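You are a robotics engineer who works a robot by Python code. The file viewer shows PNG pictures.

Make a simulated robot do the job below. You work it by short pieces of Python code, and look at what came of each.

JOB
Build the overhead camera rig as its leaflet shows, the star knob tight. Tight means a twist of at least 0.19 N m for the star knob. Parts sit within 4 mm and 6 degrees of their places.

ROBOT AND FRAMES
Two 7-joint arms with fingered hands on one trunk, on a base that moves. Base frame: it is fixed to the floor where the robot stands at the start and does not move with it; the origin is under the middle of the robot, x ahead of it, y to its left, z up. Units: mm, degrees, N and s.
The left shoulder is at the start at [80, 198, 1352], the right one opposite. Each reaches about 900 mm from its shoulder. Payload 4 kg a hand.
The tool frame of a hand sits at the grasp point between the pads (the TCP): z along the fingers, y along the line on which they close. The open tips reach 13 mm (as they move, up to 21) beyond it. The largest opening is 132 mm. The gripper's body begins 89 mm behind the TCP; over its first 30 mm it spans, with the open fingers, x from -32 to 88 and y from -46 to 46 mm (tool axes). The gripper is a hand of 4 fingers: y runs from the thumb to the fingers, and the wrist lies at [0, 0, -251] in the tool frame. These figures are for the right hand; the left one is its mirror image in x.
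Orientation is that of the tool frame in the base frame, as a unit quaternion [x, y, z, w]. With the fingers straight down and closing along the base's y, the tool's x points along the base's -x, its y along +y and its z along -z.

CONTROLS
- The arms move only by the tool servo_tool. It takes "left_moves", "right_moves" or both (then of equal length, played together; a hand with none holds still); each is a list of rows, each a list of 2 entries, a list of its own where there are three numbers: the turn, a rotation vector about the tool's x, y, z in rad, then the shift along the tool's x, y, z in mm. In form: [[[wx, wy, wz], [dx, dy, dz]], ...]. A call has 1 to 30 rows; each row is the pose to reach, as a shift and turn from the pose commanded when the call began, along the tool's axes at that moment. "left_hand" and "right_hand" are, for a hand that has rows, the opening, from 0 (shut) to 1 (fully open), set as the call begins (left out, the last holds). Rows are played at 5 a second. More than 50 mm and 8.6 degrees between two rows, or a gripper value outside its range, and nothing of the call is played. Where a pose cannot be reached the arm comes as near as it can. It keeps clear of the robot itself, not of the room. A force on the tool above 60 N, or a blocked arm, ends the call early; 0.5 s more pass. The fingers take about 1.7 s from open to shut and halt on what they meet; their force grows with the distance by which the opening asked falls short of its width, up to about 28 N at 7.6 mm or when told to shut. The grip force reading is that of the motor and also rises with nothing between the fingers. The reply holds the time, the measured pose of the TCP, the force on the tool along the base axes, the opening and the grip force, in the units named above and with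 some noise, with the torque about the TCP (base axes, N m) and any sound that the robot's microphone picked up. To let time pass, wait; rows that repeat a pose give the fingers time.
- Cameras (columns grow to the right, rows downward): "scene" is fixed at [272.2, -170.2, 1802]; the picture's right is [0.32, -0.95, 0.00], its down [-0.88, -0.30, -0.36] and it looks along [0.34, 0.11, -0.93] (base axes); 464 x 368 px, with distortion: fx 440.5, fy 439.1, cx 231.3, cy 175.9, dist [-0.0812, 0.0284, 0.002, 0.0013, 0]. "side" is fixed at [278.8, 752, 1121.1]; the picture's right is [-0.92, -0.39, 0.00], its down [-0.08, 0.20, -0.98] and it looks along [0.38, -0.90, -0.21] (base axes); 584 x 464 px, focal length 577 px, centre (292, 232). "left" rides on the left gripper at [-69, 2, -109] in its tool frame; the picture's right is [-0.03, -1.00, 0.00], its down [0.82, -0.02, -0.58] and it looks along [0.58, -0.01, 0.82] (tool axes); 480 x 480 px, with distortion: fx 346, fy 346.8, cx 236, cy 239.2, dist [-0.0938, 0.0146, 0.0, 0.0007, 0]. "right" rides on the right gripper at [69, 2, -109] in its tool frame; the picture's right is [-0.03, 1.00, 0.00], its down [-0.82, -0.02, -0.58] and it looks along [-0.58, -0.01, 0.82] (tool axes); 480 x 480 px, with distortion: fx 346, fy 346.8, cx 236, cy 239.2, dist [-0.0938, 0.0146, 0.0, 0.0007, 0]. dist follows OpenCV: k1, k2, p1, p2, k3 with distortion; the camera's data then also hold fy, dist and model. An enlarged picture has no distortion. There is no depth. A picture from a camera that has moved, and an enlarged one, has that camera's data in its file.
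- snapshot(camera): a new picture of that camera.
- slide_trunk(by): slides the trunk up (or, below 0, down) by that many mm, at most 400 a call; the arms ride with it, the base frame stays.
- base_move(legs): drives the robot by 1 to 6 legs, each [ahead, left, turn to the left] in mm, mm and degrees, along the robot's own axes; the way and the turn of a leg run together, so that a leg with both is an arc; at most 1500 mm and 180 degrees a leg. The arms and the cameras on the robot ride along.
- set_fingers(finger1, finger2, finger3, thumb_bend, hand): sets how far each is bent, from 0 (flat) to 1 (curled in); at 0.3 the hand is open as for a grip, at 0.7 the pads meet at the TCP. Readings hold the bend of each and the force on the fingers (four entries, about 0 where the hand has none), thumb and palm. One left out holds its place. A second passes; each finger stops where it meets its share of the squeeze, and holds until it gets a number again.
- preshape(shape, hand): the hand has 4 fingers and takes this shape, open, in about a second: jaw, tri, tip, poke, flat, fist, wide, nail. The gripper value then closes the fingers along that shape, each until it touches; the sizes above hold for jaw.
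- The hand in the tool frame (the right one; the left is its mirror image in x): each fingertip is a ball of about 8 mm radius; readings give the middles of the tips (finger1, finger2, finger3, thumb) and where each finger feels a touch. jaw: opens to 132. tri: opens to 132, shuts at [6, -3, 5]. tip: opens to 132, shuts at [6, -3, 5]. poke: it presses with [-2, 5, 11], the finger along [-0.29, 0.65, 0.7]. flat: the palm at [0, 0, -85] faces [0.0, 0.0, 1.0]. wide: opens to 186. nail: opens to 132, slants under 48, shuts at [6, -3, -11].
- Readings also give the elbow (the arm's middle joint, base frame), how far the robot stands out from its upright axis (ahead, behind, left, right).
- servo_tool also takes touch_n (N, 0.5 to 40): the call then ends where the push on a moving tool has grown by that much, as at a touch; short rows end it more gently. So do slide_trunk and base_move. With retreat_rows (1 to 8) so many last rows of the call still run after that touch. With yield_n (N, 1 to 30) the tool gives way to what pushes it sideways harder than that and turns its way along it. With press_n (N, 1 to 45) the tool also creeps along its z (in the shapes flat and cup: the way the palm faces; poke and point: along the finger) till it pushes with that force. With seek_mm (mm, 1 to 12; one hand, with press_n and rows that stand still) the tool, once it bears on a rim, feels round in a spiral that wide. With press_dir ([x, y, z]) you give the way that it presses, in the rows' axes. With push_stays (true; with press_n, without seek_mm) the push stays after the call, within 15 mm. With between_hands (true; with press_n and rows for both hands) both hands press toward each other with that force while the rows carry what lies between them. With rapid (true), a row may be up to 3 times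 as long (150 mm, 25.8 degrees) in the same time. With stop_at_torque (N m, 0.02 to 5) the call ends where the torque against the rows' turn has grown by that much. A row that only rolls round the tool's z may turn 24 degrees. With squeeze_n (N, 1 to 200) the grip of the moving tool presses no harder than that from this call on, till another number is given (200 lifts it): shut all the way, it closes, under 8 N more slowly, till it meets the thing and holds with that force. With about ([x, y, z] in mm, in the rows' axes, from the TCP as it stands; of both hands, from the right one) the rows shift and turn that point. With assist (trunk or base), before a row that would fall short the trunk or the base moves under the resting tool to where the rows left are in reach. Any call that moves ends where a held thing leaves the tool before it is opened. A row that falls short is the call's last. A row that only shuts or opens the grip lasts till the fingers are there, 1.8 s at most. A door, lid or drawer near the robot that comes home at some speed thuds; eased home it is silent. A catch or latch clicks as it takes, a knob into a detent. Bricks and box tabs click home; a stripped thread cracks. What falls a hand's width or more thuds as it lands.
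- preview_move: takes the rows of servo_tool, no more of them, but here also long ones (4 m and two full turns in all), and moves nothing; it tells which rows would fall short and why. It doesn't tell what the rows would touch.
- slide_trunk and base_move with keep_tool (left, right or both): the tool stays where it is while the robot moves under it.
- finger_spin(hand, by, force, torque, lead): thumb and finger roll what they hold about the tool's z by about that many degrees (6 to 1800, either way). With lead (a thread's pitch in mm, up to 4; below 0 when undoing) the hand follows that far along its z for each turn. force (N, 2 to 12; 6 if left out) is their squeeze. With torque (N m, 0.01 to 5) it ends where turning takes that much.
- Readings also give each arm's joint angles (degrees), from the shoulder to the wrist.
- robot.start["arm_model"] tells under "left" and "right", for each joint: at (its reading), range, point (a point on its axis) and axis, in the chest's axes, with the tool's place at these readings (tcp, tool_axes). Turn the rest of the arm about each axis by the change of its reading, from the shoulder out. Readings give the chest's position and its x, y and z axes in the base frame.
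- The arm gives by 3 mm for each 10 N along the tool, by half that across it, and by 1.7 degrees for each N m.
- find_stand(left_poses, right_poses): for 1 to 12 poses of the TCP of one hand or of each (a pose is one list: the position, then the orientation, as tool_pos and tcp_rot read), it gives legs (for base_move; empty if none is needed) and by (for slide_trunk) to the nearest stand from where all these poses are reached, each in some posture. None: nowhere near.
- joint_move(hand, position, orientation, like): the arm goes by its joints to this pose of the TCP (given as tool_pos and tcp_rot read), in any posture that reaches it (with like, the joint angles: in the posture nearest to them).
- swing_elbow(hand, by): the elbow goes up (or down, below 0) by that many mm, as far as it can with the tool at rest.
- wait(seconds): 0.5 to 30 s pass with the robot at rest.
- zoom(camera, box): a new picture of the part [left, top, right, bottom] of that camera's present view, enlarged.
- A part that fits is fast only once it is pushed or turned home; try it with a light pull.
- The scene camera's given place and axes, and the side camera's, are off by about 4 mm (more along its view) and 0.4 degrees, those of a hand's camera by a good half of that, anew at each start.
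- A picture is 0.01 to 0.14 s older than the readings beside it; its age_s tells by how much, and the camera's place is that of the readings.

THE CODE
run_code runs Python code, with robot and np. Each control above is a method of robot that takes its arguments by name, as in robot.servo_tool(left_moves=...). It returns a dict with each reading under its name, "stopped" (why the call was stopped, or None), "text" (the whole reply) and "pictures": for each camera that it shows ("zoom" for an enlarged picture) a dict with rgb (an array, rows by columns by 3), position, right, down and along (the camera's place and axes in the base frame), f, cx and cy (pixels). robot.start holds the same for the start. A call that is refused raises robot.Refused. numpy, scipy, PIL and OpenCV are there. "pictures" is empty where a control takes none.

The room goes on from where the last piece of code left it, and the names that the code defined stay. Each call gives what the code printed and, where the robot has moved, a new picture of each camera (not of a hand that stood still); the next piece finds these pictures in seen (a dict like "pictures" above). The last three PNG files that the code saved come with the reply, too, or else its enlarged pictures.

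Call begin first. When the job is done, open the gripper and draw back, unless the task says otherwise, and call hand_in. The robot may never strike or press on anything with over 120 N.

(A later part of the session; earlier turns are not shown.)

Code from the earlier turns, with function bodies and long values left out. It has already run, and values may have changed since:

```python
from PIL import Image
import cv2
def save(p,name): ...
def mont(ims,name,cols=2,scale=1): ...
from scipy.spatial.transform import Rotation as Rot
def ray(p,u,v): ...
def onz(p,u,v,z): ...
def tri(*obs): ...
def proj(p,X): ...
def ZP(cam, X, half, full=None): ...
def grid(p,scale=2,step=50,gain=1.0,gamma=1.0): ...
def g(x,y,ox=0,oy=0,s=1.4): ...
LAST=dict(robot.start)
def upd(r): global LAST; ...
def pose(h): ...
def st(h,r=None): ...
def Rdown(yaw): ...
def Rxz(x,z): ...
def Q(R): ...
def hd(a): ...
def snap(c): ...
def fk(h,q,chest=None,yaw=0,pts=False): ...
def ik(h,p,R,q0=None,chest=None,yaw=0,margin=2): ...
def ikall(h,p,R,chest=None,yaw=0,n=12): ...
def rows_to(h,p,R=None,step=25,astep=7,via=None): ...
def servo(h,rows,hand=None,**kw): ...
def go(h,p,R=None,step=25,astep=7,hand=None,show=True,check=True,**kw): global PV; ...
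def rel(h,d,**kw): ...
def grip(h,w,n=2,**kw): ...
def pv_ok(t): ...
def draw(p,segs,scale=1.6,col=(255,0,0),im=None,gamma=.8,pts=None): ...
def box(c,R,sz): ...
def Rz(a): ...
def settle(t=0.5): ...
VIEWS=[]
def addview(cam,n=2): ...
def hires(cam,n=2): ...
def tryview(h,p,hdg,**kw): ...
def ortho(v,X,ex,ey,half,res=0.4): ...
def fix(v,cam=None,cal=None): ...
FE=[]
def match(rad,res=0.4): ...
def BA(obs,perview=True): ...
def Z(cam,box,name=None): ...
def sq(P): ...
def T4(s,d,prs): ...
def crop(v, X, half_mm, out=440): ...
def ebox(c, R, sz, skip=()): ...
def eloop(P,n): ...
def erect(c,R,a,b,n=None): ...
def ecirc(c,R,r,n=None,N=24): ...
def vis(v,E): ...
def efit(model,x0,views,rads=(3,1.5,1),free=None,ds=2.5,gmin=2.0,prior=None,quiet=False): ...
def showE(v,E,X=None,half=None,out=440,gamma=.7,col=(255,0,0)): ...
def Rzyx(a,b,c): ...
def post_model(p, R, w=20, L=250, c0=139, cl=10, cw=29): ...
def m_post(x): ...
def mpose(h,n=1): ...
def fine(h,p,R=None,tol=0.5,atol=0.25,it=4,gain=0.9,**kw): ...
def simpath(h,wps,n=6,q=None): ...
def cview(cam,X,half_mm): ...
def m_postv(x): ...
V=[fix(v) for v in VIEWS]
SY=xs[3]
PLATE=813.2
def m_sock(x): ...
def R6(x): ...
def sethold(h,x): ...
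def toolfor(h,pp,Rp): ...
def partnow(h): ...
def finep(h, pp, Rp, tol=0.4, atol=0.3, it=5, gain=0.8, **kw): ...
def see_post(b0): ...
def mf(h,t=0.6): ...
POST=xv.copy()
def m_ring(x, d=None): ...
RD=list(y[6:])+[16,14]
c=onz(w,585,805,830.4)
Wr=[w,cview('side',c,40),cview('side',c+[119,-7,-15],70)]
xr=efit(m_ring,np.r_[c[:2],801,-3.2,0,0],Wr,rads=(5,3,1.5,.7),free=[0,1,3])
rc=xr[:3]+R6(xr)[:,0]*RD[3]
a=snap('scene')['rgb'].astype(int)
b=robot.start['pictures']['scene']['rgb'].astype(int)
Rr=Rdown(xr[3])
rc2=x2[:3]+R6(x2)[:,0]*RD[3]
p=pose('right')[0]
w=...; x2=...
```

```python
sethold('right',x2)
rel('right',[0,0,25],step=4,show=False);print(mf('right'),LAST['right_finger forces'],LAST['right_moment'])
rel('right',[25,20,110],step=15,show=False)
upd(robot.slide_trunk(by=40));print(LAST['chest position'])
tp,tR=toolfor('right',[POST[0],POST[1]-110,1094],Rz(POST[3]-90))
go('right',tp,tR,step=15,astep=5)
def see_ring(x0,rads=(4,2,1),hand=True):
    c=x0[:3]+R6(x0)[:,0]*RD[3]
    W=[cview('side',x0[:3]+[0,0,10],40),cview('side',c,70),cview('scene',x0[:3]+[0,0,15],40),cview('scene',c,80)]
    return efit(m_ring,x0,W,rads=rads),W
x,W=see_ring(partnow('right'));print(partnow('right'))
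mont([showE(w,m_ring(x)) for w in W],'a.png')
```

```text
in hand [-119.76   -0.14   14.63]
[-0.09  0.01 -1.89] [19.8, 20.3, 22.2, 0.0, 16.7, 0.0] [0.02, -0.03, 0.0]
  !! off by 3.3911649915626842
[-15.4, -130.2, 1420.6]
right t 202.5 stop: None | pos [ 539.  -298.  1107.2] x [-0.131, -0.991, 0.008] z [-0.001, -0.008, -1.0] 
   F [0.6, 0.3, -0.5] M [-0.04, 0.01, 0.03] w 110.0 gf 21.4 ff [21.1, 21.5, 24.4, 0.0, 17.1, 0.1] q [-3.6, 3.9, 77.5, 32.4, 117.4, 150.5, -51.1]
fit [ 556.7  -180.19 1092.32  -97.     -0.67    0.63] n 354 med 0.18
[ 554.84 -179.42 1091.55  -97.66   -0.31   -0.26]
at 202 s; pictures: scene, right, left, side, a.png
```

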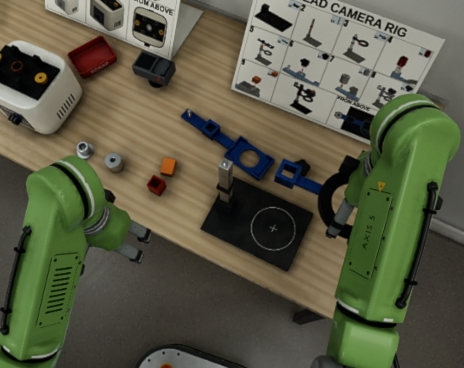

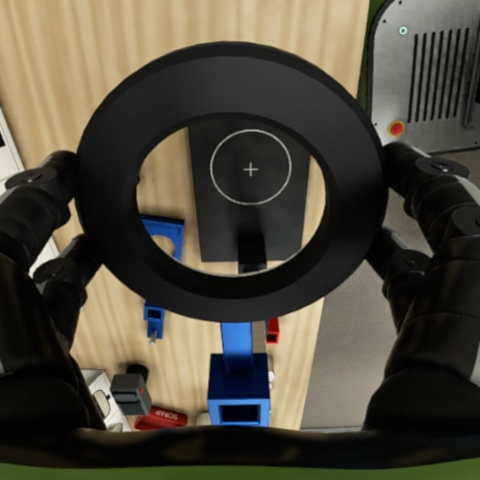

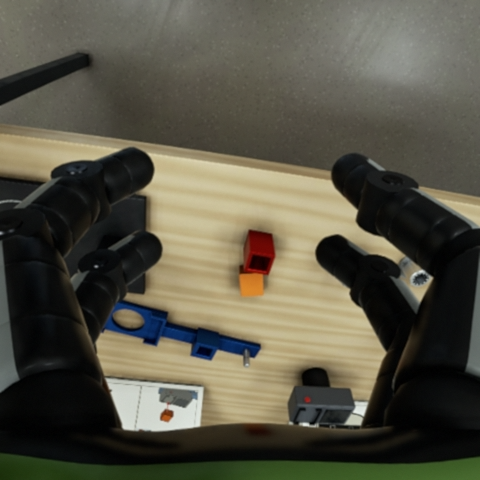

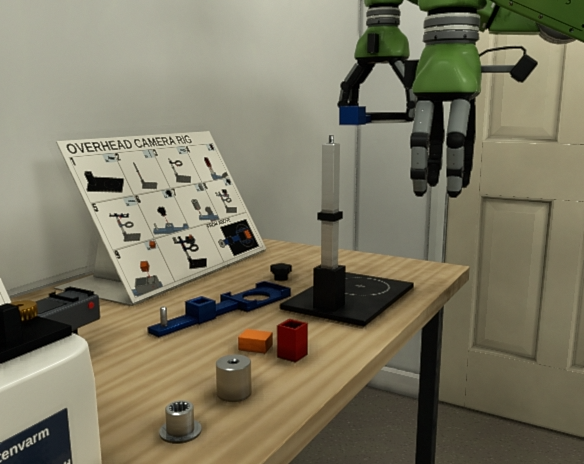

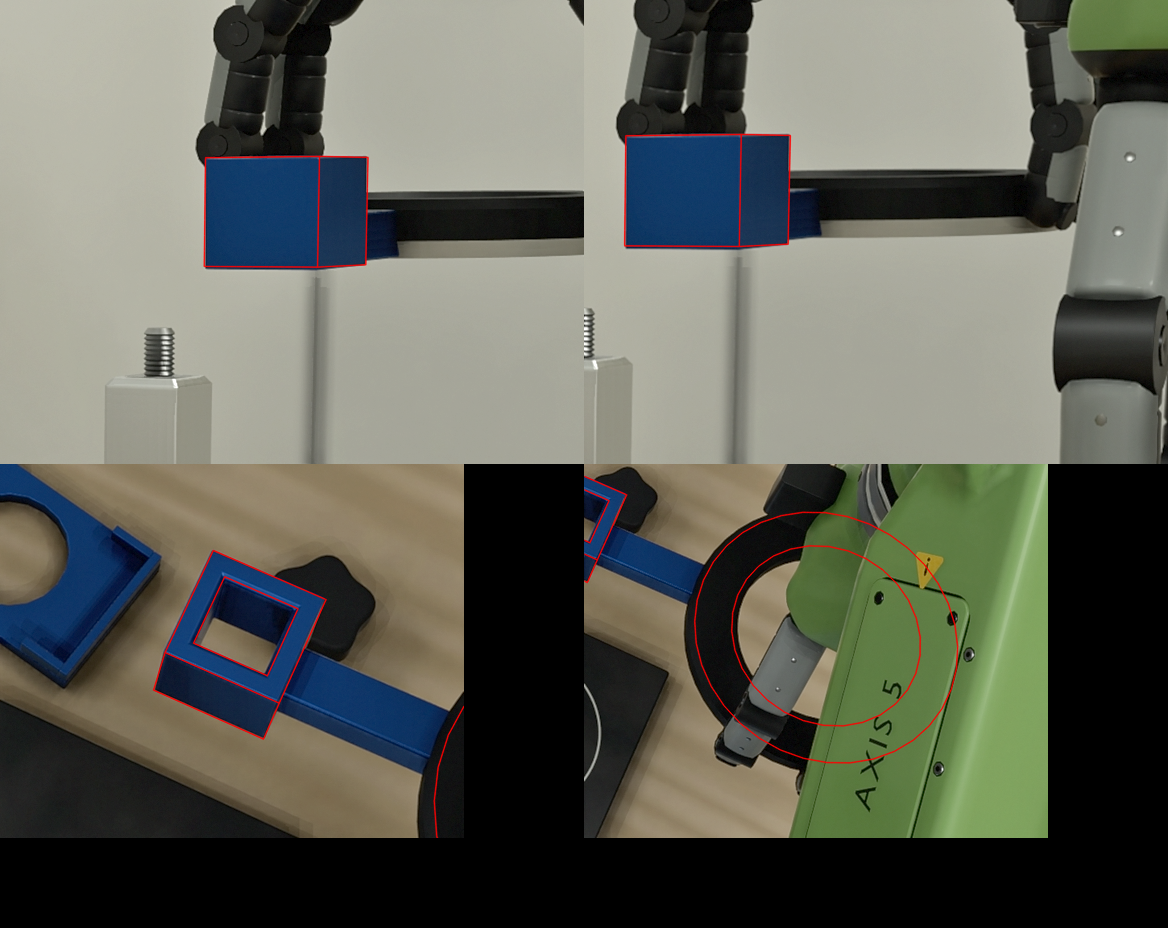

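```python
sethold('right',x)
PT=POST[:3]+R6(POST)[:,2]*253.5;print(PT)
RR=Rz(POST[3]-90)
tp,tR=toolfor('right',[PT[0],PT[1],1093],RR);go('right',tp,tR,step=12,show=False,touch_n=4)
def vservo(h,see,pp,Rp,tol=0.6,atol=0.6,it=5,**kw):
    for k in range(it):
        x,W=see(partnow(h));sethold(h,x)
        e=x[:3]-pp;a=np.degrees(Rot.from_matrix(R6(x)@Rp.T).as_rotvec());print('  visual err',e,a)
        if (np.linalg.norm(e[:2])<tol and abs(e[2])<2 and np.abs(a).max()<atol) or k==it-1: break
        finep(h,pp,Rp,it=1,gain=.85,tol=0.1,atol=0.3,**kw)
    return x,W
x,W=vservo('right',lambda x0:see_ring(x0,(3,1.5,.8)),np.r_[PT[:2],1090],RR,tol=2,it=3)
x,W=vservo('right',lambda x0:see_ring(x0,(2,1,.7)),np.r_[PT[:2],1072.5],RR,touch_n=4)
xp2=efit(m_postv,POST,[W[0],W[2],cview('side',[555,-70,960],60),cview('scene',[555,-70,960],50)],rads=(1.5,.7));print(xp2[:3]+R6(xp2)[:,2]*253.5)
mont([showE(w,m_ring(x)+m_postv(POST)) for w in (W[0],W[2])],'a.png')
```

```text
in hand [-119.23   -2.08   13.87]
[ 555.66  -70.19 1067.97]
  !! off by 3.4218072301124813
fit [ 556.44  -70.58 1093.38  -97.89    0.61   -1.57] n 567 med 0.11
in hand [-119.45   -1.45   17.18]
  visual err [ 0.78 -0.39  3.38] [-1.64 -0.39 -0.18]
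finep 0 err [-0.52  0.12 -2.63] ang [-0.07  0.06  0.24]
fit [ 554.78  -70.61 1089.1   -97.38   -0.16   -0.34] n 376 med 0.14
in hand [-118.88   -1.17   15.44]
  visual err [-0.88 -0.42 -0.9 ] [-0.31  0.2   0.33]
fit [ 554.77  -70.58 1089.11  -97.36   -0.23   -0.29] n 380 med 0.12
in hand [-118.91   -1.16   15.43]
  visual err [-0.89 -0.39 16.61] [-0.25  0.26  0.34]
finep 0 err [ 0.41 -1.07  2.28] ang [ 0.07  0.24 -0.14]
fit [ 555.84  -70.44 1073.29  -97.86   -0.12   -0.  ] n 493 med 0.12
in hand [-119.65   -0.81   16.94]
  visual err [ 0.18 -0.26  0.79] [ 0.02  0.12 -0.15]
fit [555.25 -69.97 814.26  -7.77   0.08   0.11] n 290 med 0.1
[ 555.67  -70.36 1067.75]
at 211 s; pictures: scene, right, side, a.png
```

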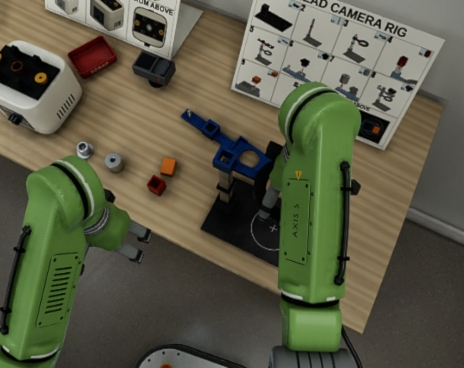

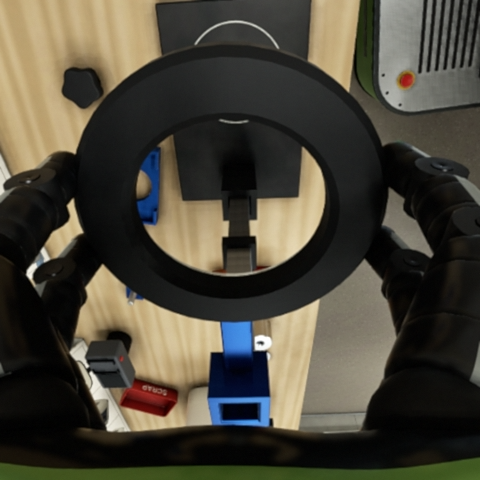

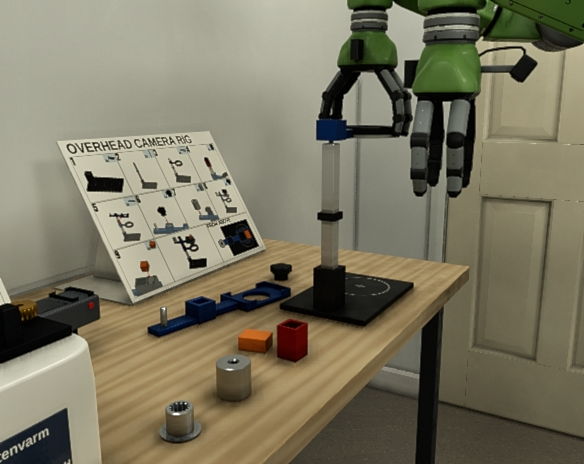

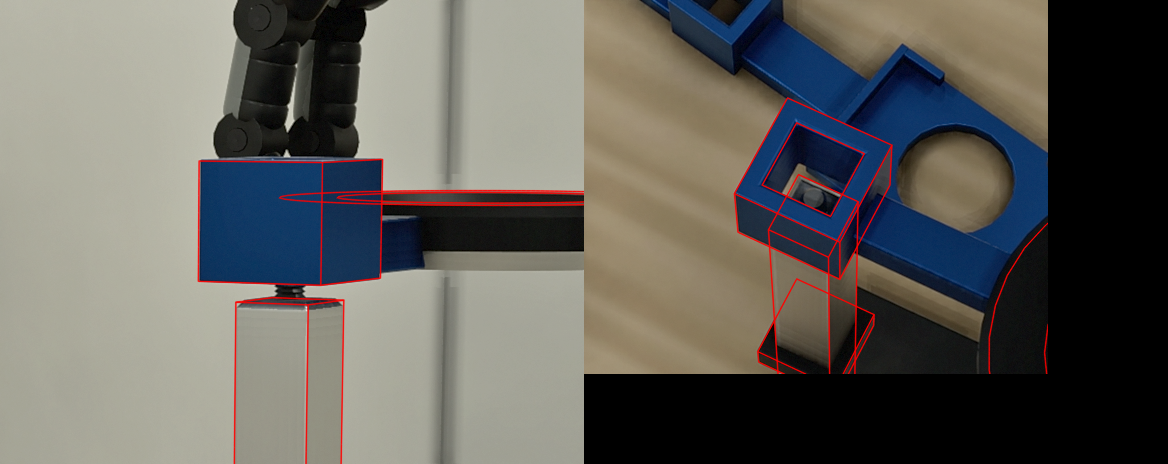

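```python
def descend(h,zend,steps,tn=4,step=2,k=0.12):
    for dz in steps:
        z=partnow(h)[2];dz=min(dz,z-zend)
        if dz<=0.2: break
        F=mf(h,.5);c=np.clip(F[:2]*k,-.6,.6)*(np.abs(F[:2])>0.8)
        r=go(h,pose(h)[0]+[c[0],c[1],-dz],None,step=step,touch_n=tn,show=False,check=False)
        print('  F',mf(h,.5),'M',LAST[h+'_moment'],'part',partnow(h))
        if r['stopped']: return r
    return r
print(mf('right'),LAST['right_moment'])
r=descend('right',960,[12,15,20,20,20,20,20])
x,W=see_ring(partnow('right'),(2,1,.7))
mont([showE(w,m_ring(x)+m_postv(POST)) for w in (W[0],W[2])],'a.png')
```

```text
[-0.15  0.3  -1.91] [-0.07, -0.02, -0.02]
  F [-0.25 -0.06 -1.79] M [-0.04, 0.03, 0.02] part [ 555.74  -70.64 1060.49  -97.86   -0.12   -0.  ]
  F [-0.07 -0.39 -1.36] M [-0.05, 0.0, 0.01] part [ 555.99  -70.65 1045.72  -97.86    0.04    0.01]
  F [ 0.07  0.06 -1.63] M [-0.03, -0.02, 0.0] part [ 555.94  -69.74 1025.19  -97.86   -0.12   -0.  ]
  F [-0.25  0.42 -1.39] M [-0.05, 0.01, 0.01] part [ 556.77  -69.18 1005.22  -97.94    0.04    0.01]
  F [-0.17  0.07 -1.86] M [-0.03, 0.03, -0.01] part [555.57 -70.68 985.42 -97.94   0.04   0.01]
  F [ 0.29  0.47 -1.45] M [-0.01, 0.02, -0.01] part [555.55 -69.6  966.2  -97.78   0.12   0.1 ]
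  F [-0.26 -0.73  2.56] M [0.16, 0.02, 0.02] part [555.41 -69.11 962.61 -97.86   0.08   0.58]
fit [555.32 -70.42 964.15 -97.57   0.32   1.09] n 432 med 0.1
at 234 s; pictures: scene, right, side, a.png
```

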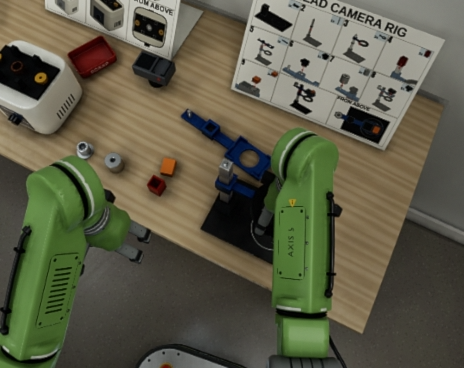

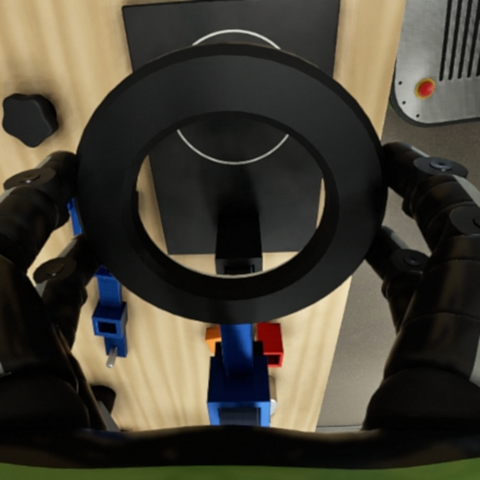

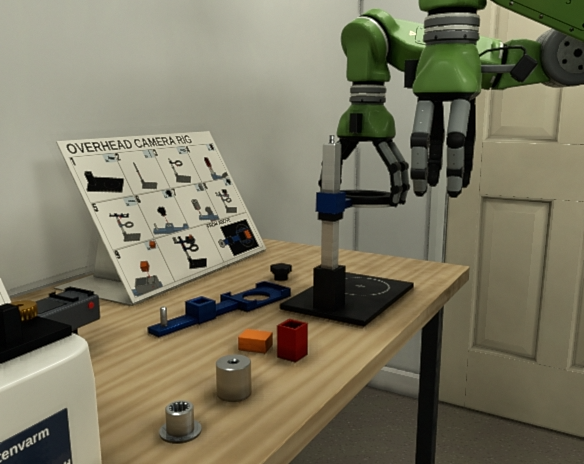

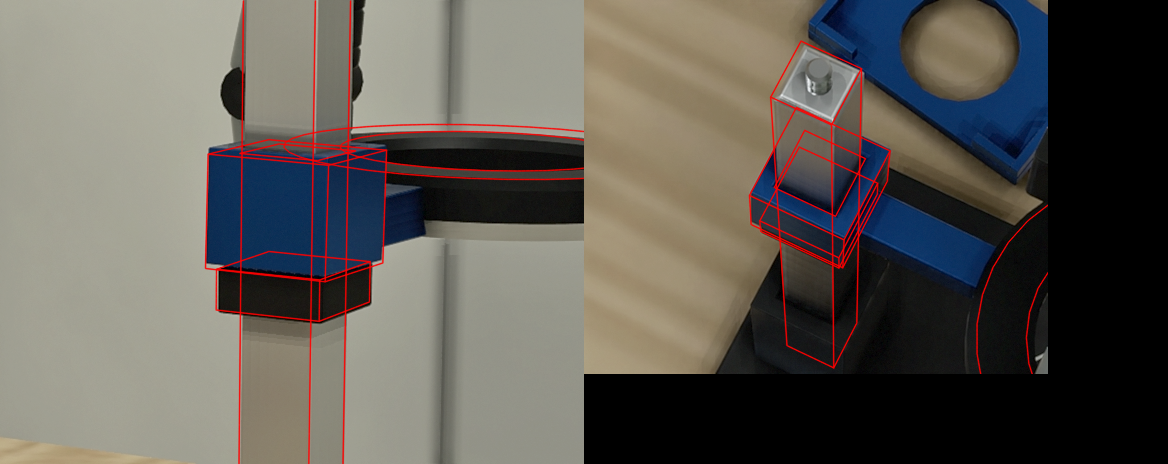

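```python
rel('right',[0,0,0.8],show=False);print(mf('right'))
grip('right',1.0,n=4,squeeze_n=200)
rel('right',[0,0,60],step=8,touch_n=4,show=False)
go('right',[520,-330,1080],None,show=False)
RING,W=see_ring(x,(3,1.5,.7))
POST=efit(m_postv,POST,[cview('side',[555,-70,1040],45),cview('scene',[555,-70,1060],40),cview('side',[555,-70,920],50)],rads=(1.5,.7));PT=POST[:3]+R6(POST)[:,2]*253.5;print(PT)
def m_red(x,d=None):
    so,sh,si=SD if d is None else d;R=R6(x);o=np.array(x[:3]);z=R[:,2]
    return ebox(o+z*sh/2,R,[so,so,sh])+erect(o+z*sh,R,si,si)
Wd=[cview('side',[547,99,822],40),cview('scene',[547,99,822],40),V[11],V[13],V[14]]
y=efit(lambda x:m_red(x[:6],x[6:]),[547,99.4,801,-11.1,0,0,29,44.7,23],Wd,rads=(2,1,.7),free=[0,1,3,6,7,8]);xd=y[:6];SD=list(y[6:])
mont([showE(W[0],m_ring(RING)),showE(W[1],m_ring(RING)),showE(Wd[0],m_red(xd)),showE(Wd[1],m_red(xd))],'a.png')
```

```text
[ 0.06 -0.26  0.81]
fit [555.31 -70.43 965.61 -97.73  -0.08   2.19] n 766 med 0.07
fit [555.15 -69.65 813.99  -7.32   0.42   0.07] n 203 med 0.07
[ 555.23  -71.53 1067.48]
fit [547.13  99.89 801.   -10.97   0.     0.    29.48  44.62  22.07] n 702 med 0.08
at 242 s; pictures: scene, right, side, a.png
```

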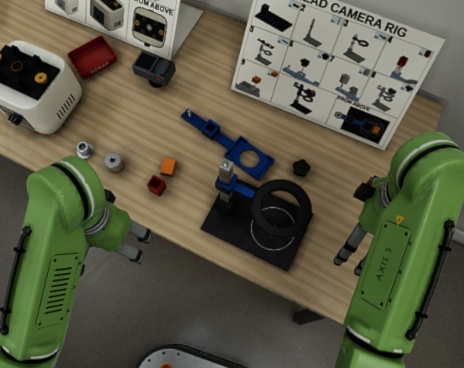

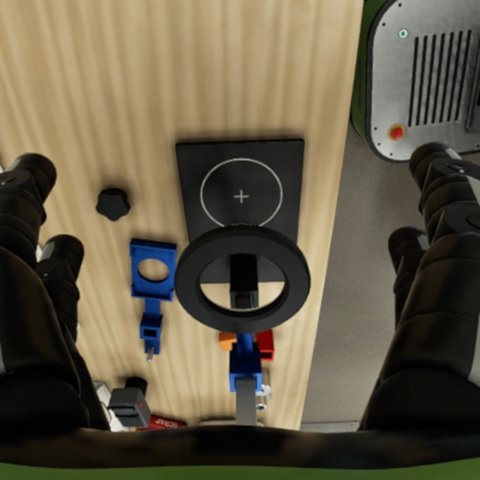

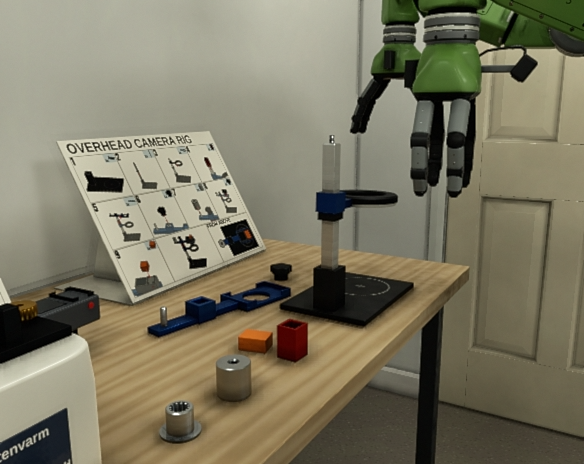

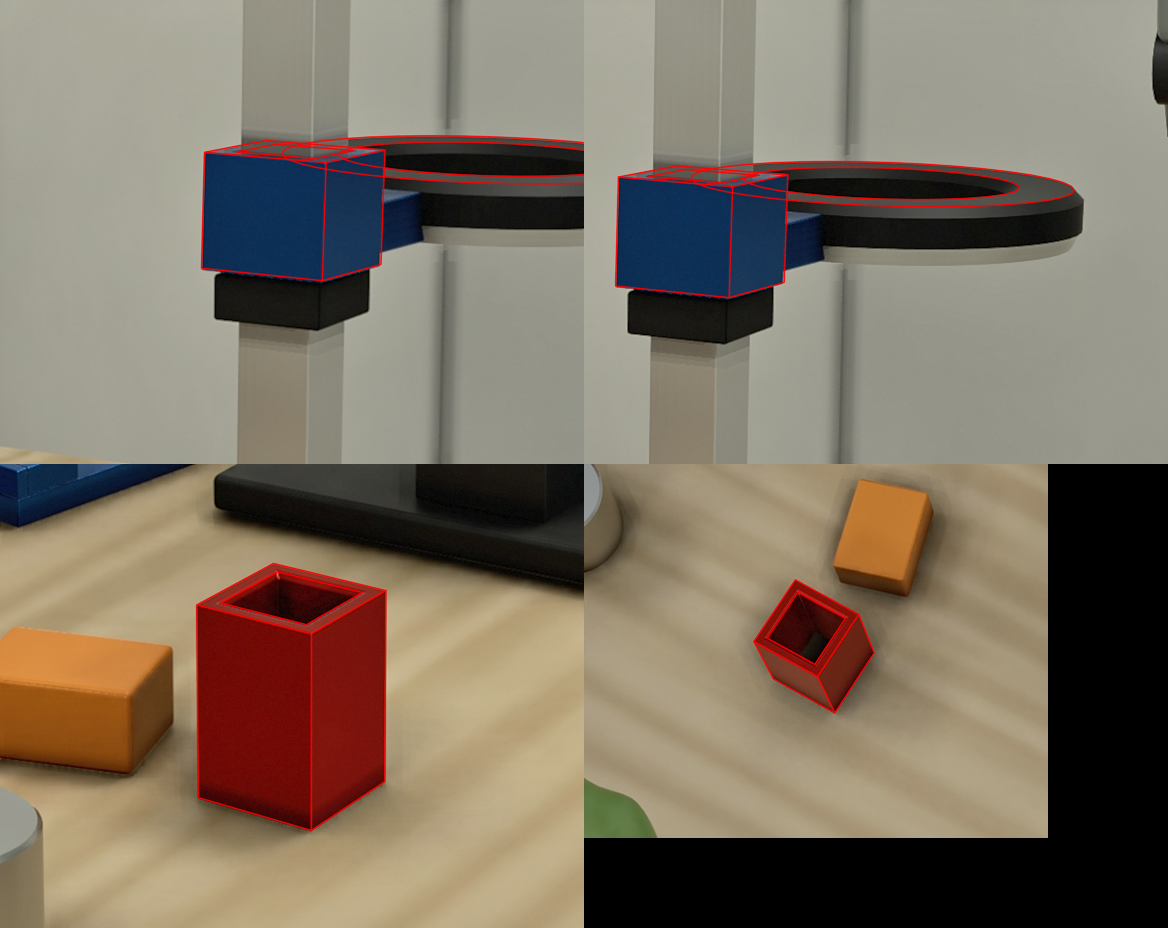

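```python
Rs=Rdown(xd[3]-135)
go('left',[450,110,1040],Rdown(-70),hand=0.33,show=False)
go('left',[540,105,960],Rs,show=False)
go('left',[xd[0],xd[1],885],Rs,step=12,show=False);fine('left',[xd[0],xd[1],875],Rs,it=2,gain=.6,tol=1)
w=cview('left',xd[:3]+[0,0,25],45);ws=cview('side',xd[:3]+[0,0,40],50)
x2=efit(m_red,xd,[w],rads=(4,2,.8),free=[0,1,3]);st('left');print(x2-xd)
mont([showE(w,m_red(x2)),showE(ws,m_red(xd))],'a.png')
```

```text
fine 1 err [ 1.07 -1.69  2.3 ] [-0.33 -0.1  -0.31]
fit [546.25 100.61 801.   -10.65   0.     0.  ] n 148 med 0.18
left t 251.6 stop: None | pos [548.2  98.2 877.3] x [-0.832, -0.555, 0.002] z [0.002, -0.006, -1.0] 
   F [-0.3, -0.3, 0.0] M [0.05, -0.02, 0.01] w 44.0 gf 0.1 ff [0.1, 0.0, 0.0, 0.0, 0.0, 0.0] q [3.7, 9.0, 48.0, 25.3, 150.2, 98.6, -90.4]
[-0.88  0.72  0.    0.32  0.    0.  ]
at 252 s; pictures: scene, left, side, a.png
```

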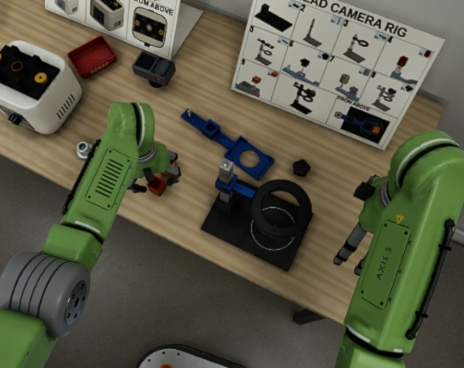

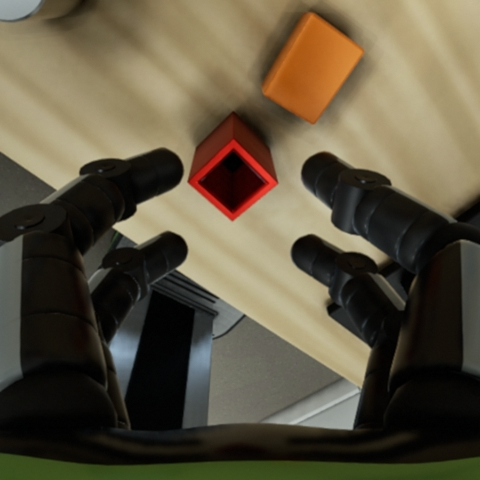

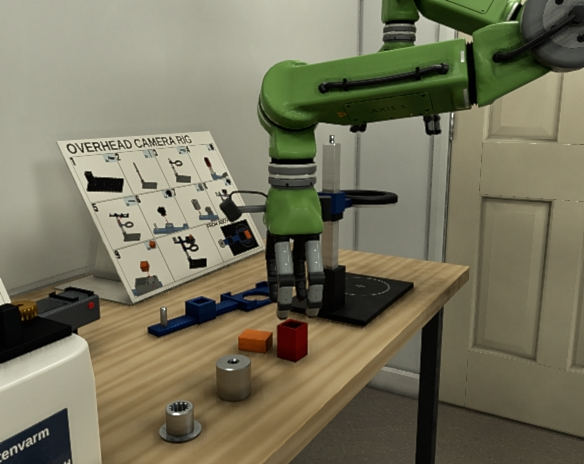

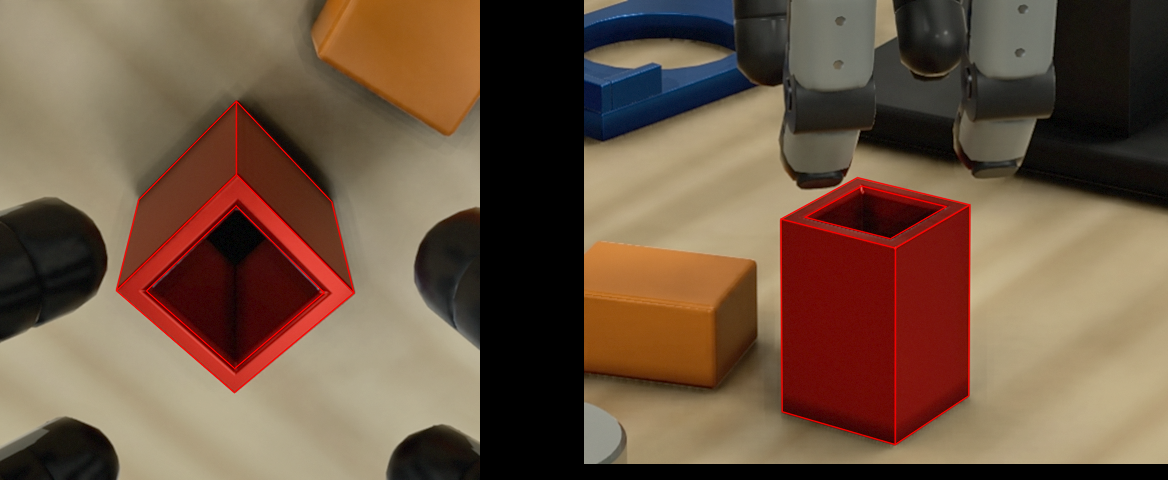

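```python
def center_on(h,model,x,off,R,free=(0,1,3),half=45,tol=0.7,it=4,look=(0,0,25),rads=(3,1.5,.8)):
    # drive the TCP to part origin + off (base axes), the part being measured by this hand's own camera
    for k in range(it):
        w=cview(h,x[:3]+look,half);x=efit(model,x,[w],rads=rads,free=list(free),quiet=True)
        p,R0=pose(h);e=x[:3]+off-p;a=np.degrees(Rot.from_matrix(R@R0.T).as_rotvec());print('  err',e,a)
        if np.linalg.norm(e*[1,1,.5])<tol or k==it-1: break
        d=R0.T@e*(0.7 if np.linalg.norm(e)<5 else 1);wv=Rot.from_matrix(R0.T@R).as_rotvec()*(0.7 if np.abs(a).max()>.5 else 0)
        n=int(max(1,np.linalg.norm(d)//3));rows=[[(wv*i/n).tolist(),(d*i/n).tolist()] for i in range(1,n+1)]
        r=servo(h,rows+[rows[-1]]*2,touch_n=3)
        if r['stopped']: print(r['stopped']);break
    return x,w
x2,w=center_on('left',m_red,x2,np.array([0,0,39.]),Rs,it=5)
r=grip('left',0.0,n=6,squeeze_n=10);st('left');print(r['left_fingertips'],r.get('left_touch'))
w=cview('left',xd[:3]+[0,0,25],45);ws=cview('side',xd[:3]+[0,0,30],50)
x3=efit(m_red,x2,[w,ws],rads=(3,1.5,.8))
mont([showE(w,m_red(x3)),showE(ws,m_red(x3))],'a.png')
```

```text
err [ -1.93   2.41 -37.3 ] [0.33 0.1  0.31]
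  err [0.1  0.49 1.2 ] [0.33 0.1  0.31]
  err [0.75 0.97 0.4 ] [0.33 0.1  0.31]
  err [ 0.66 -1.35 -0.6 ] [0.33 0.1  0.31]
  err [-2.01  1.34  0.2 ] [0.33 0.1  0.31]
left t 259.7 stop: None | pos [547.5 100.4 839.6] x [-0.832, -0.555, 0.002] z [0.002, -0.006, -1.0] 
   F [-0.4, 0.8, 0.5] M [-0.04, 0.02, 0.0] w 9.1 gf 7.3 ff [5.8, 6.5, 6.2, 0.0, 5.6, 0.1] q [4.1, 13.6, 39.5, 23.7, 153.2, 91.4, -87.7]
[[-18.4, 11.9, 4.6], [18.3, 9.4, 4.5], [18.2, -10.1, 4.4], [-18.4, -10.3, 3.6]] [[-14.6, 7.9, 4.3], [14.5, 5.6, 5.5], [15.8, -5.7, 4.5], [-14.9, -7.2, 4.2]]
fit [547.36 102.63 802.51  -9.97  -0.3   -0.16] n 206 med 0.11
at 260 s; pictures: scene, left, side, a.png
```

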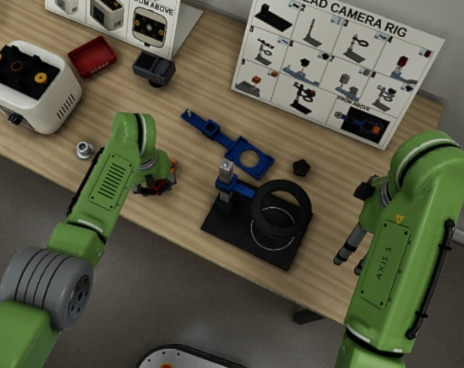

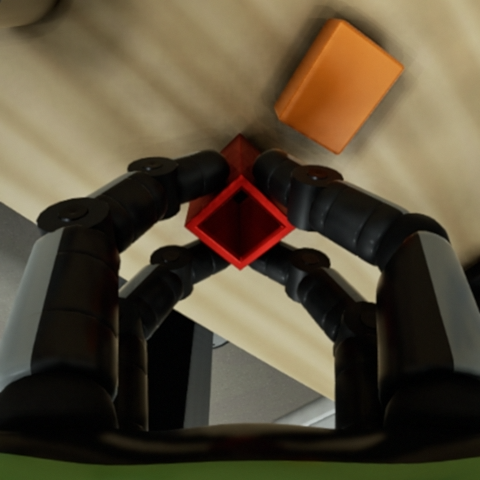

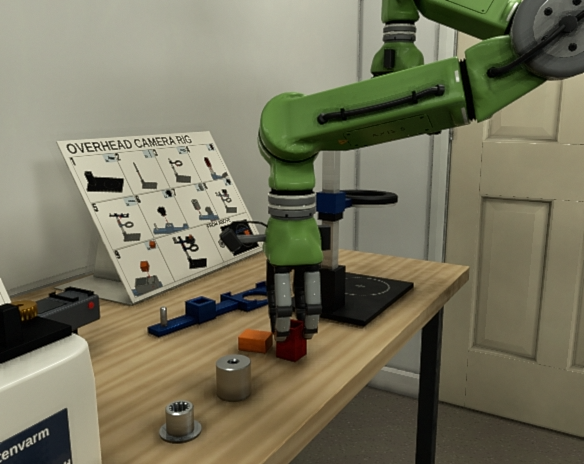

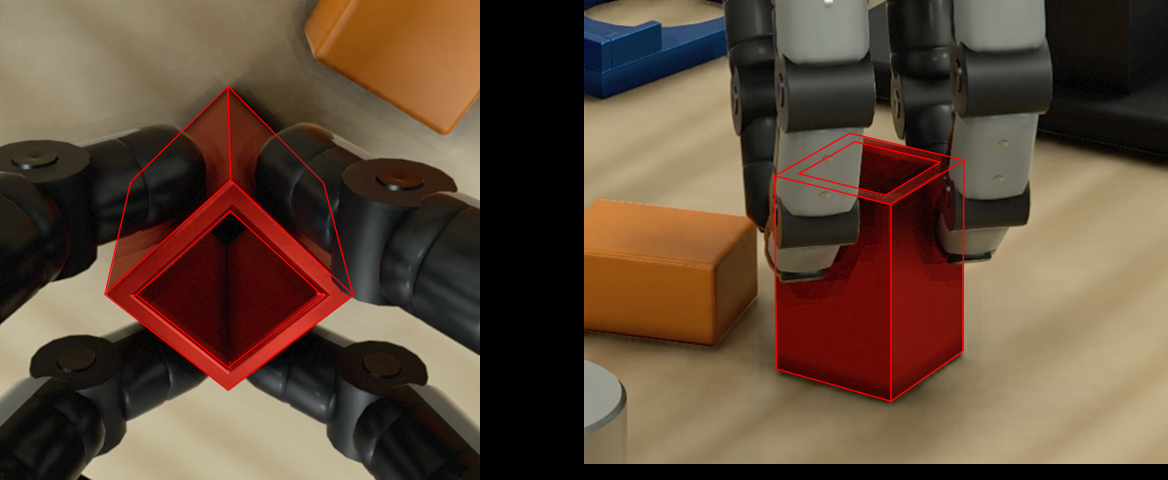

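```python
sethold('left',x3)
rel('left',[0,0,30],step=6,show=False)
RD_=Rz(SY)
tp,tR=toolfor('left',[550,80,1094],RD_);go('left',tp,tR,step=20,show=False)
tp,tR=toolfor('left',[PT[0],PT[1],1094],RD_);go('left',tp,tR,step=15,touch_n=4)
def see_red(x0,rads=(3,1.5,.8)):
    W=[cview('side',x0[:3]+[0,0,10],40),cview('scene',x0[:3]+[0,0,15],40),cview('left',x0[:3]+[0,0,25],45)]
    return efit(m_red,x0,W[:2],rads=rads),W
x,W=see_red(partnow('left'));print(partnow('left'))
mont([showE(w,m_red(x)+m_postv(POST)) for w in W],'a.png')
```

```text
in hand [-1.19  2.15 37.08]
left t 271.6 stop: None | pos [ 556.7  -75.  1132.9] x [-0.807, -0.591, -0.003] z [0.001, 0.003, -1.0] 
   F [-0.2, 0.1, -0.9] M [0.0, 0.03, 0.03] w 9.2 gf 7.2 ff [6.3, 7.0, 6.8, 0.0, 7.3, 0.1] q [-16.2, 16.1, 76.3, 17.9, 124.2, 142.2, -93.4]
fit [ 557.04  -72.59 1093.83   -8.02    1.72    1.73] n 145 med 0.15
[ 556.44  -72.47 1095.83   -7.47    0.16   -0.06]
at 272 s; pictures: scene, left, side, a.png
```

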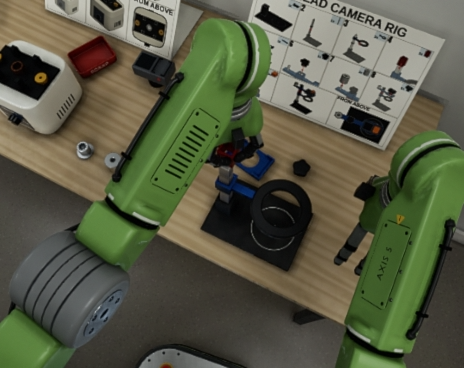

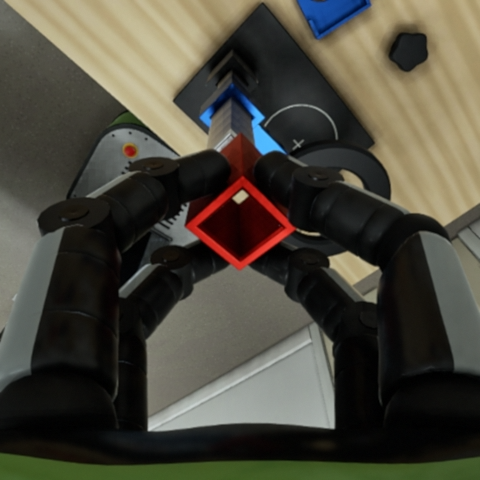

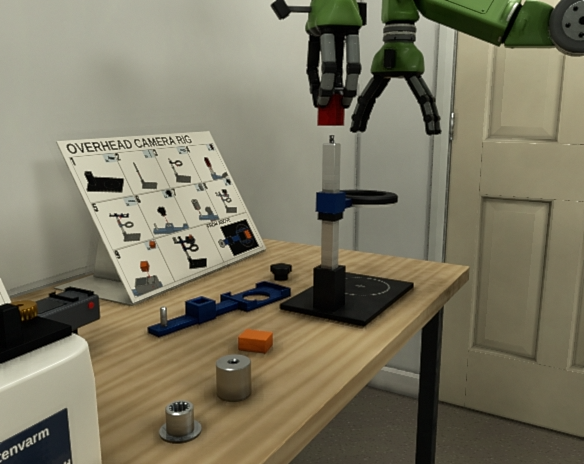

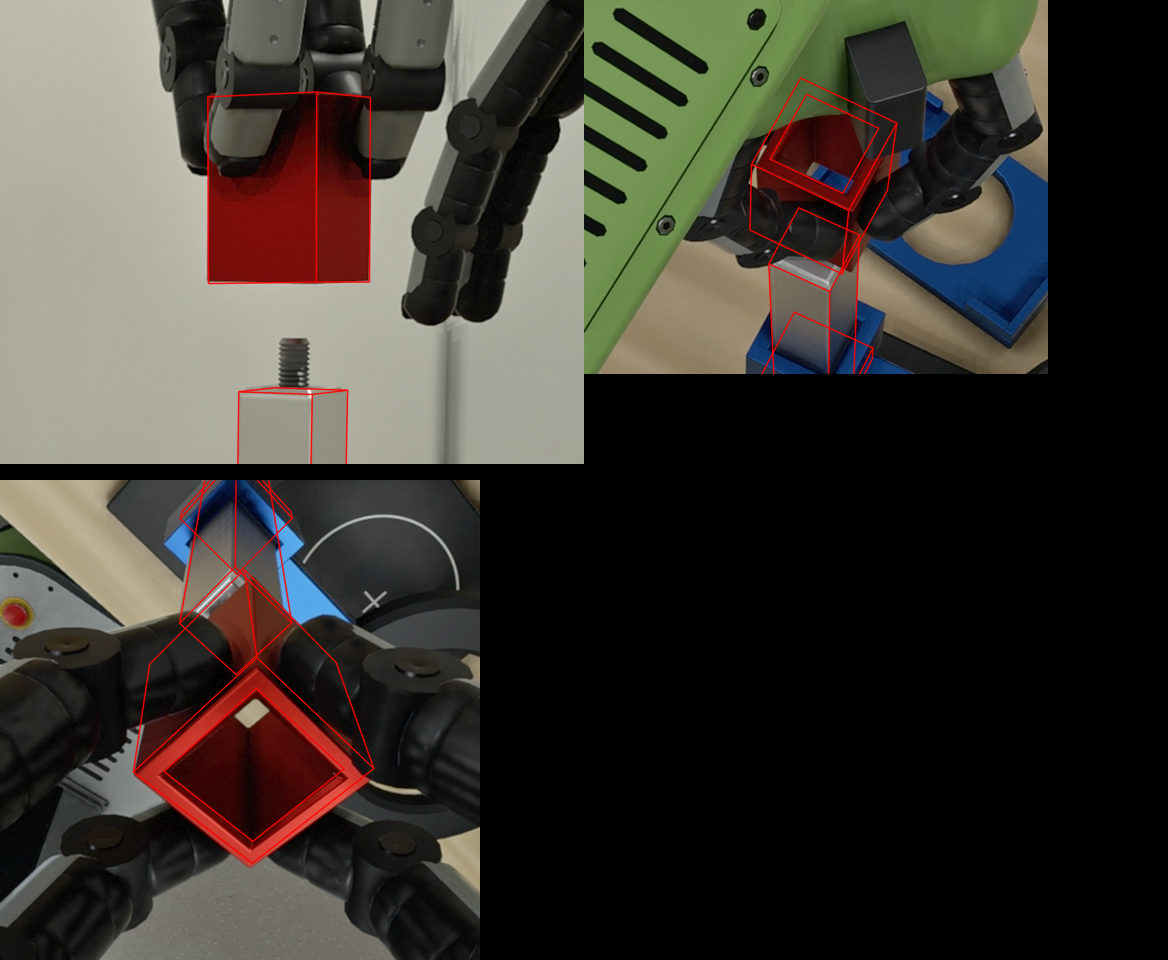

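```python
CROSS=FE[-5]['X'].copy()
def m_plate(x):
    R=Rz(x[2]);c=np.array([x[0],x[1],PLATE])
    return erect(c+R@[x[3],0,0],R,x[4],x[5])+ecirc(c,R,x[6],N=36)
xpl=efit(m_plate,[CROSS[0],CROSS[1],SY-90,-40,220,150,47],[fix(v) for v in(VIEWS[3],VIEWS[4],VIEWS[6],VIEWS[13])],rads=(5,3,1.5,.8),free=[3,4,5,6])
def static_edges():
    return m_postv(POST)+m_ring(RING)+m_plate(xpl)[:4]
def regcam(w,E,rads=(3,1.5,.8)):
    # correct a hand picture's pose (shift only) on edges of known things
    def mod(x): return [(a+x[:3],b+x[:3],n) for a,b,n in E]
    x=efit(mod,[0,0,0.],[w],rads=rads,quiet=True,free=[0,1]);v=dict(w);v['position']=w['position']-x[:3];v.pop('raw',None);return v,-x[:3]
def see_red(x0,rads=(2.5,1.5,.8)):
    wl=cview('left',x0[:3]+[0,0,5],55)
    wl,d=regcam(wl,ebox(POST[:3]+R6(POST)[:,2]*215,R6(POST),[20.1,20.1,72],skip=[(2,1),(2,-1)])+m_ring(RING)[:12]);print('  cam shift',d)
    W=[cview('side',x0[:3]+[0,0,10],40),wl]
    return efit(m_red,x0,W,rads=rads),W
x,W=see_red(x)
mont([showE(w,m_red(x)+m_postv(POST)+m_ring(RING)[:12]) for w in W],'a.png')
```

```text
fit [ 538.69 -188.43  -97.9   -40.2   218.42  148.21   49.32] n 598 med 0.12
  cam shift [ 0.89 -0.62 -0.  ]
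fit [ 558.11  -74.92 1094.21   -8.18    0.63   -0.19] n 183 med 0.07
at 272 s; pictures: a.png
```

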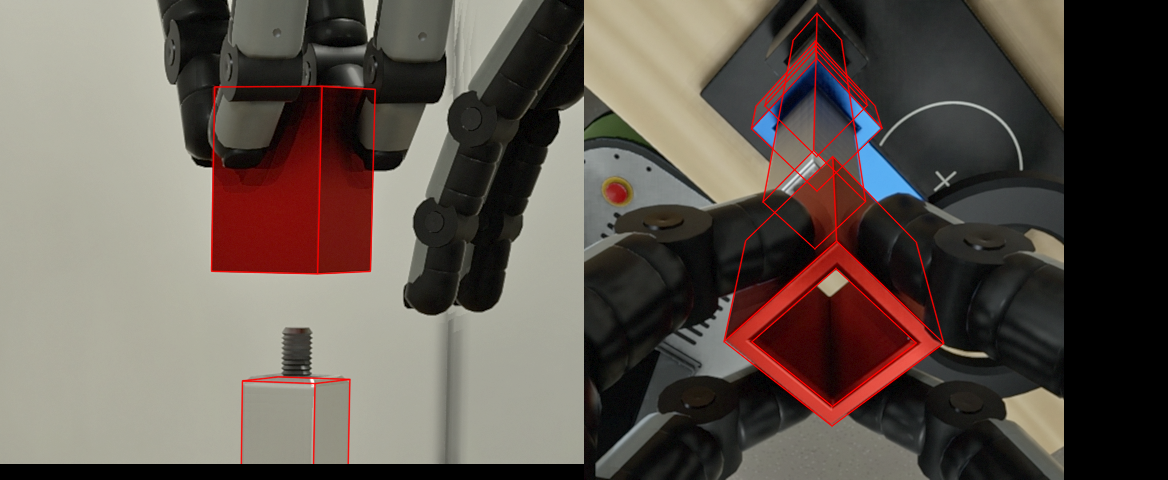

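```python
sethold('left',x)
RD_=Rz(-7.6)@Rot.from_euler('x',0.4,degrees=True).as_matrix()
x,W=vservo('left',see_red,np.r_[PT[:2],1088],RD_,tol=1.5,atol=1.2,it=3)
x,W=vservo('left',see_red,np.r_[PT[:2],1071.5],RD_,tol=0.7,atol=1.0,it=5,touch_n=3)
mont([showE(w,m_red(x)+m_postv(POST)+m_ring(RING)[:12]) for w in W],'a.png')
```

```text
in hand [-1.09 -0.82 38.7 ]
  cam shift [ 0.97 -0.64 -0.  ]
fit [ 558.13  -74.98 1094.19   -8.18    0.57   -0.19] n 186 med 0.07
in hand [-1.06 -0.88 38.72]
  visual err [ 2.9  -3.46  6.19] [ 0.14 -0.21 -0.58]
finep 0 err [ 0.1   0.55 -1.11] ang [ 0.14 -0.21 -0.18]
  cam shift [ 0.28 -1.03 -0.  ]
fit [ 555.53  -71.07 1087.91   -7.72    0.59   -0.18] n 185 med 0.06
in hand [-1.17 -1.08 37.69]
  visual err [ 0.3   0.45 -0.09] [ 0.17 -0.2  -0.12]
  cam shift [ 0.2  -1.07 -0.  ]
fit [ 555.53  -71.09 1087.96   -7.69    0.64   -0.23] n 189 med 0.07
in hand [-1.16 -1.09 37.64]
  visual err [ 0.3   0.44 16.46] [ 0.2  -0.26 -0.09]
finep 0 err [-1.08  1.69  1.95] ang [ 0.13  0.32 -0.09]
  cam shift [ 1.23 -1.68 -0.  ]
fit [ 554.73  -71.59 1071.43   -7.68    0.4     0.04] n 186 med 0.11
in hand [-0.6  -2.86 39.64]
  visual err [-0.5  -0.06 -0.07] [ 0.01  0.04 -0.08]
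at 274 s; pictures: scene, left, side, a.png
```

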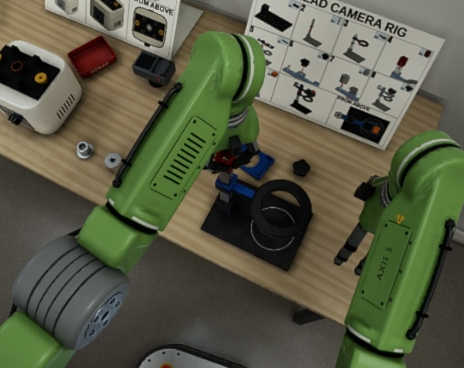

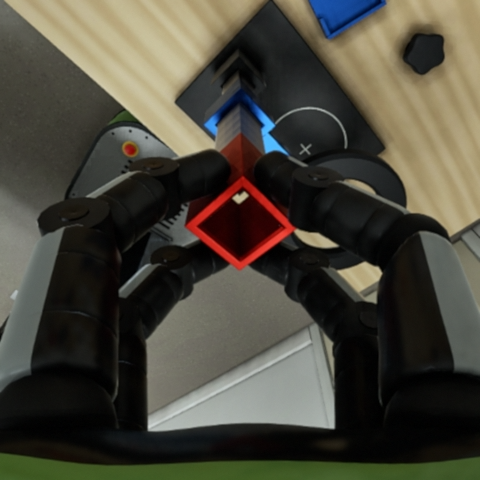

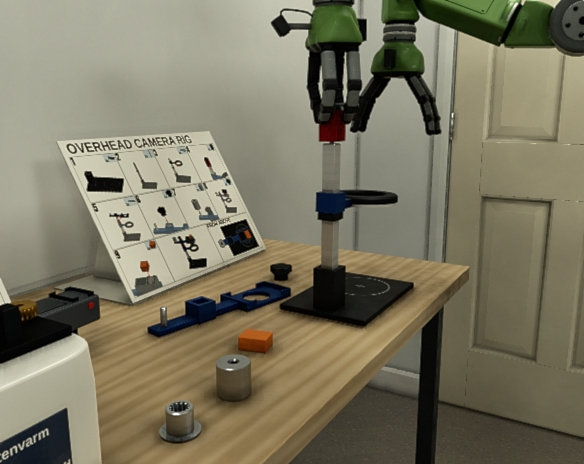

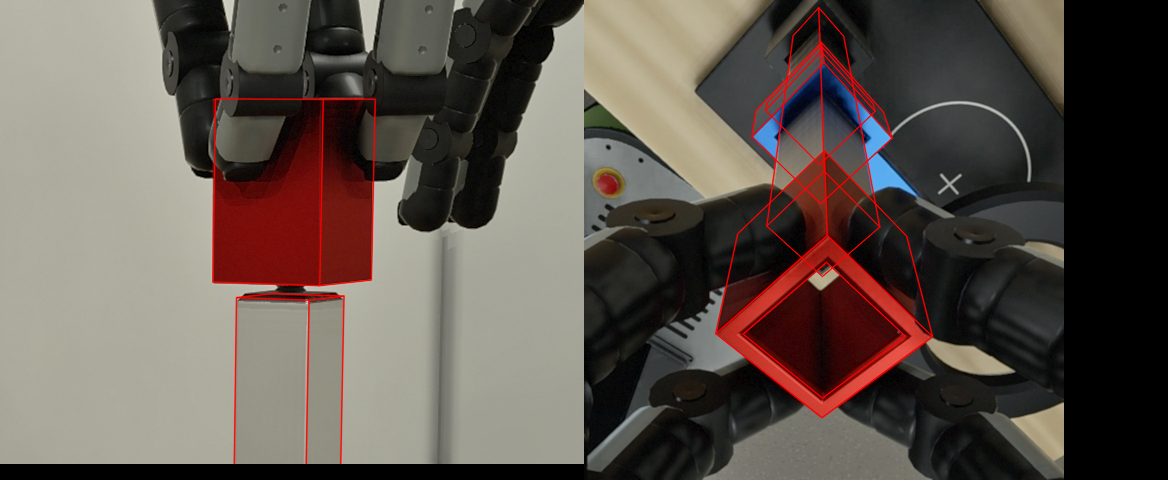

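```python
print(mf('left'))
r=descend('left',990,[12,15,20,20,20],tn=3)
w=cview('side',[555,-70,1020],60)
x=efit(m_red,partnow('left'),[w],rads=(3,1.5,.8),free=[0,2,5]);RING2=efit(m_ring,RING,[w],rads=(1.5,.8),free=[2,5])
mont([showE(w,m_red(x)),w['rgb']],'a.png')
```

```text
[-0.24  0.14 -0.54]
  F [-0.2  -0.59 -0.33] M [0.03, 0.02, 0.03] part [ 555.88  -72.49 1058.74   -7.68    0.25    0.09]
  F [ 0.28  0.05 -0.42] M [0.04, -0.02, 0.01] part [ 555.63  -73.39 1043.54   -7.83    0.4     0.04]
  F [-0.11 -0.22 -0.89] M [-0.02, -0.02, 0.02] part [ 555.25  -73.82 1022.33   -7.83    0.35    0.14]
  F [-0.31 -0.16 -0.44] M [-0.01, -0.03, -0.01] part [ 555.63  -72.99 1003.93   -7.68    0.4     0.04]
left t 290.0 stop: stopped in row 7 (left hand): the force on the tool changed by as much as was asked; the commanded pose now lies on the row's line, as far along as the tool got | pos [ 553.6  -70.3 1034.4] x [-0.803, -0.596, 0.01] z [-0.013, 0.0, -1.0] 
   F [0.2, -0.3, -0.2] M [-0.01, 0.0, 0.01] w 9.3 gf 8.4 ff [7.9, 9.3, 8.2, 0.0, 9.4, 0.0] q [-15.7, 11.4, 63.1, 27.8, 133.9, 128.8, -83.9]
  F [-0.13  0.12 -0.67] M [-0.02, -0.03, -0.03] part [555.65 -73.01 997.23  -7.68   0.35   0.14]
fit [555.36 -73.01 997.2   -7.68   0.35   0.01] n 90 med 0.16
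fit [555.31 -70.43 965.53 -97.73  -0.08   2.24] n 204 med 0.11
at 290 s; pictures: scene, left, side, a.png
```

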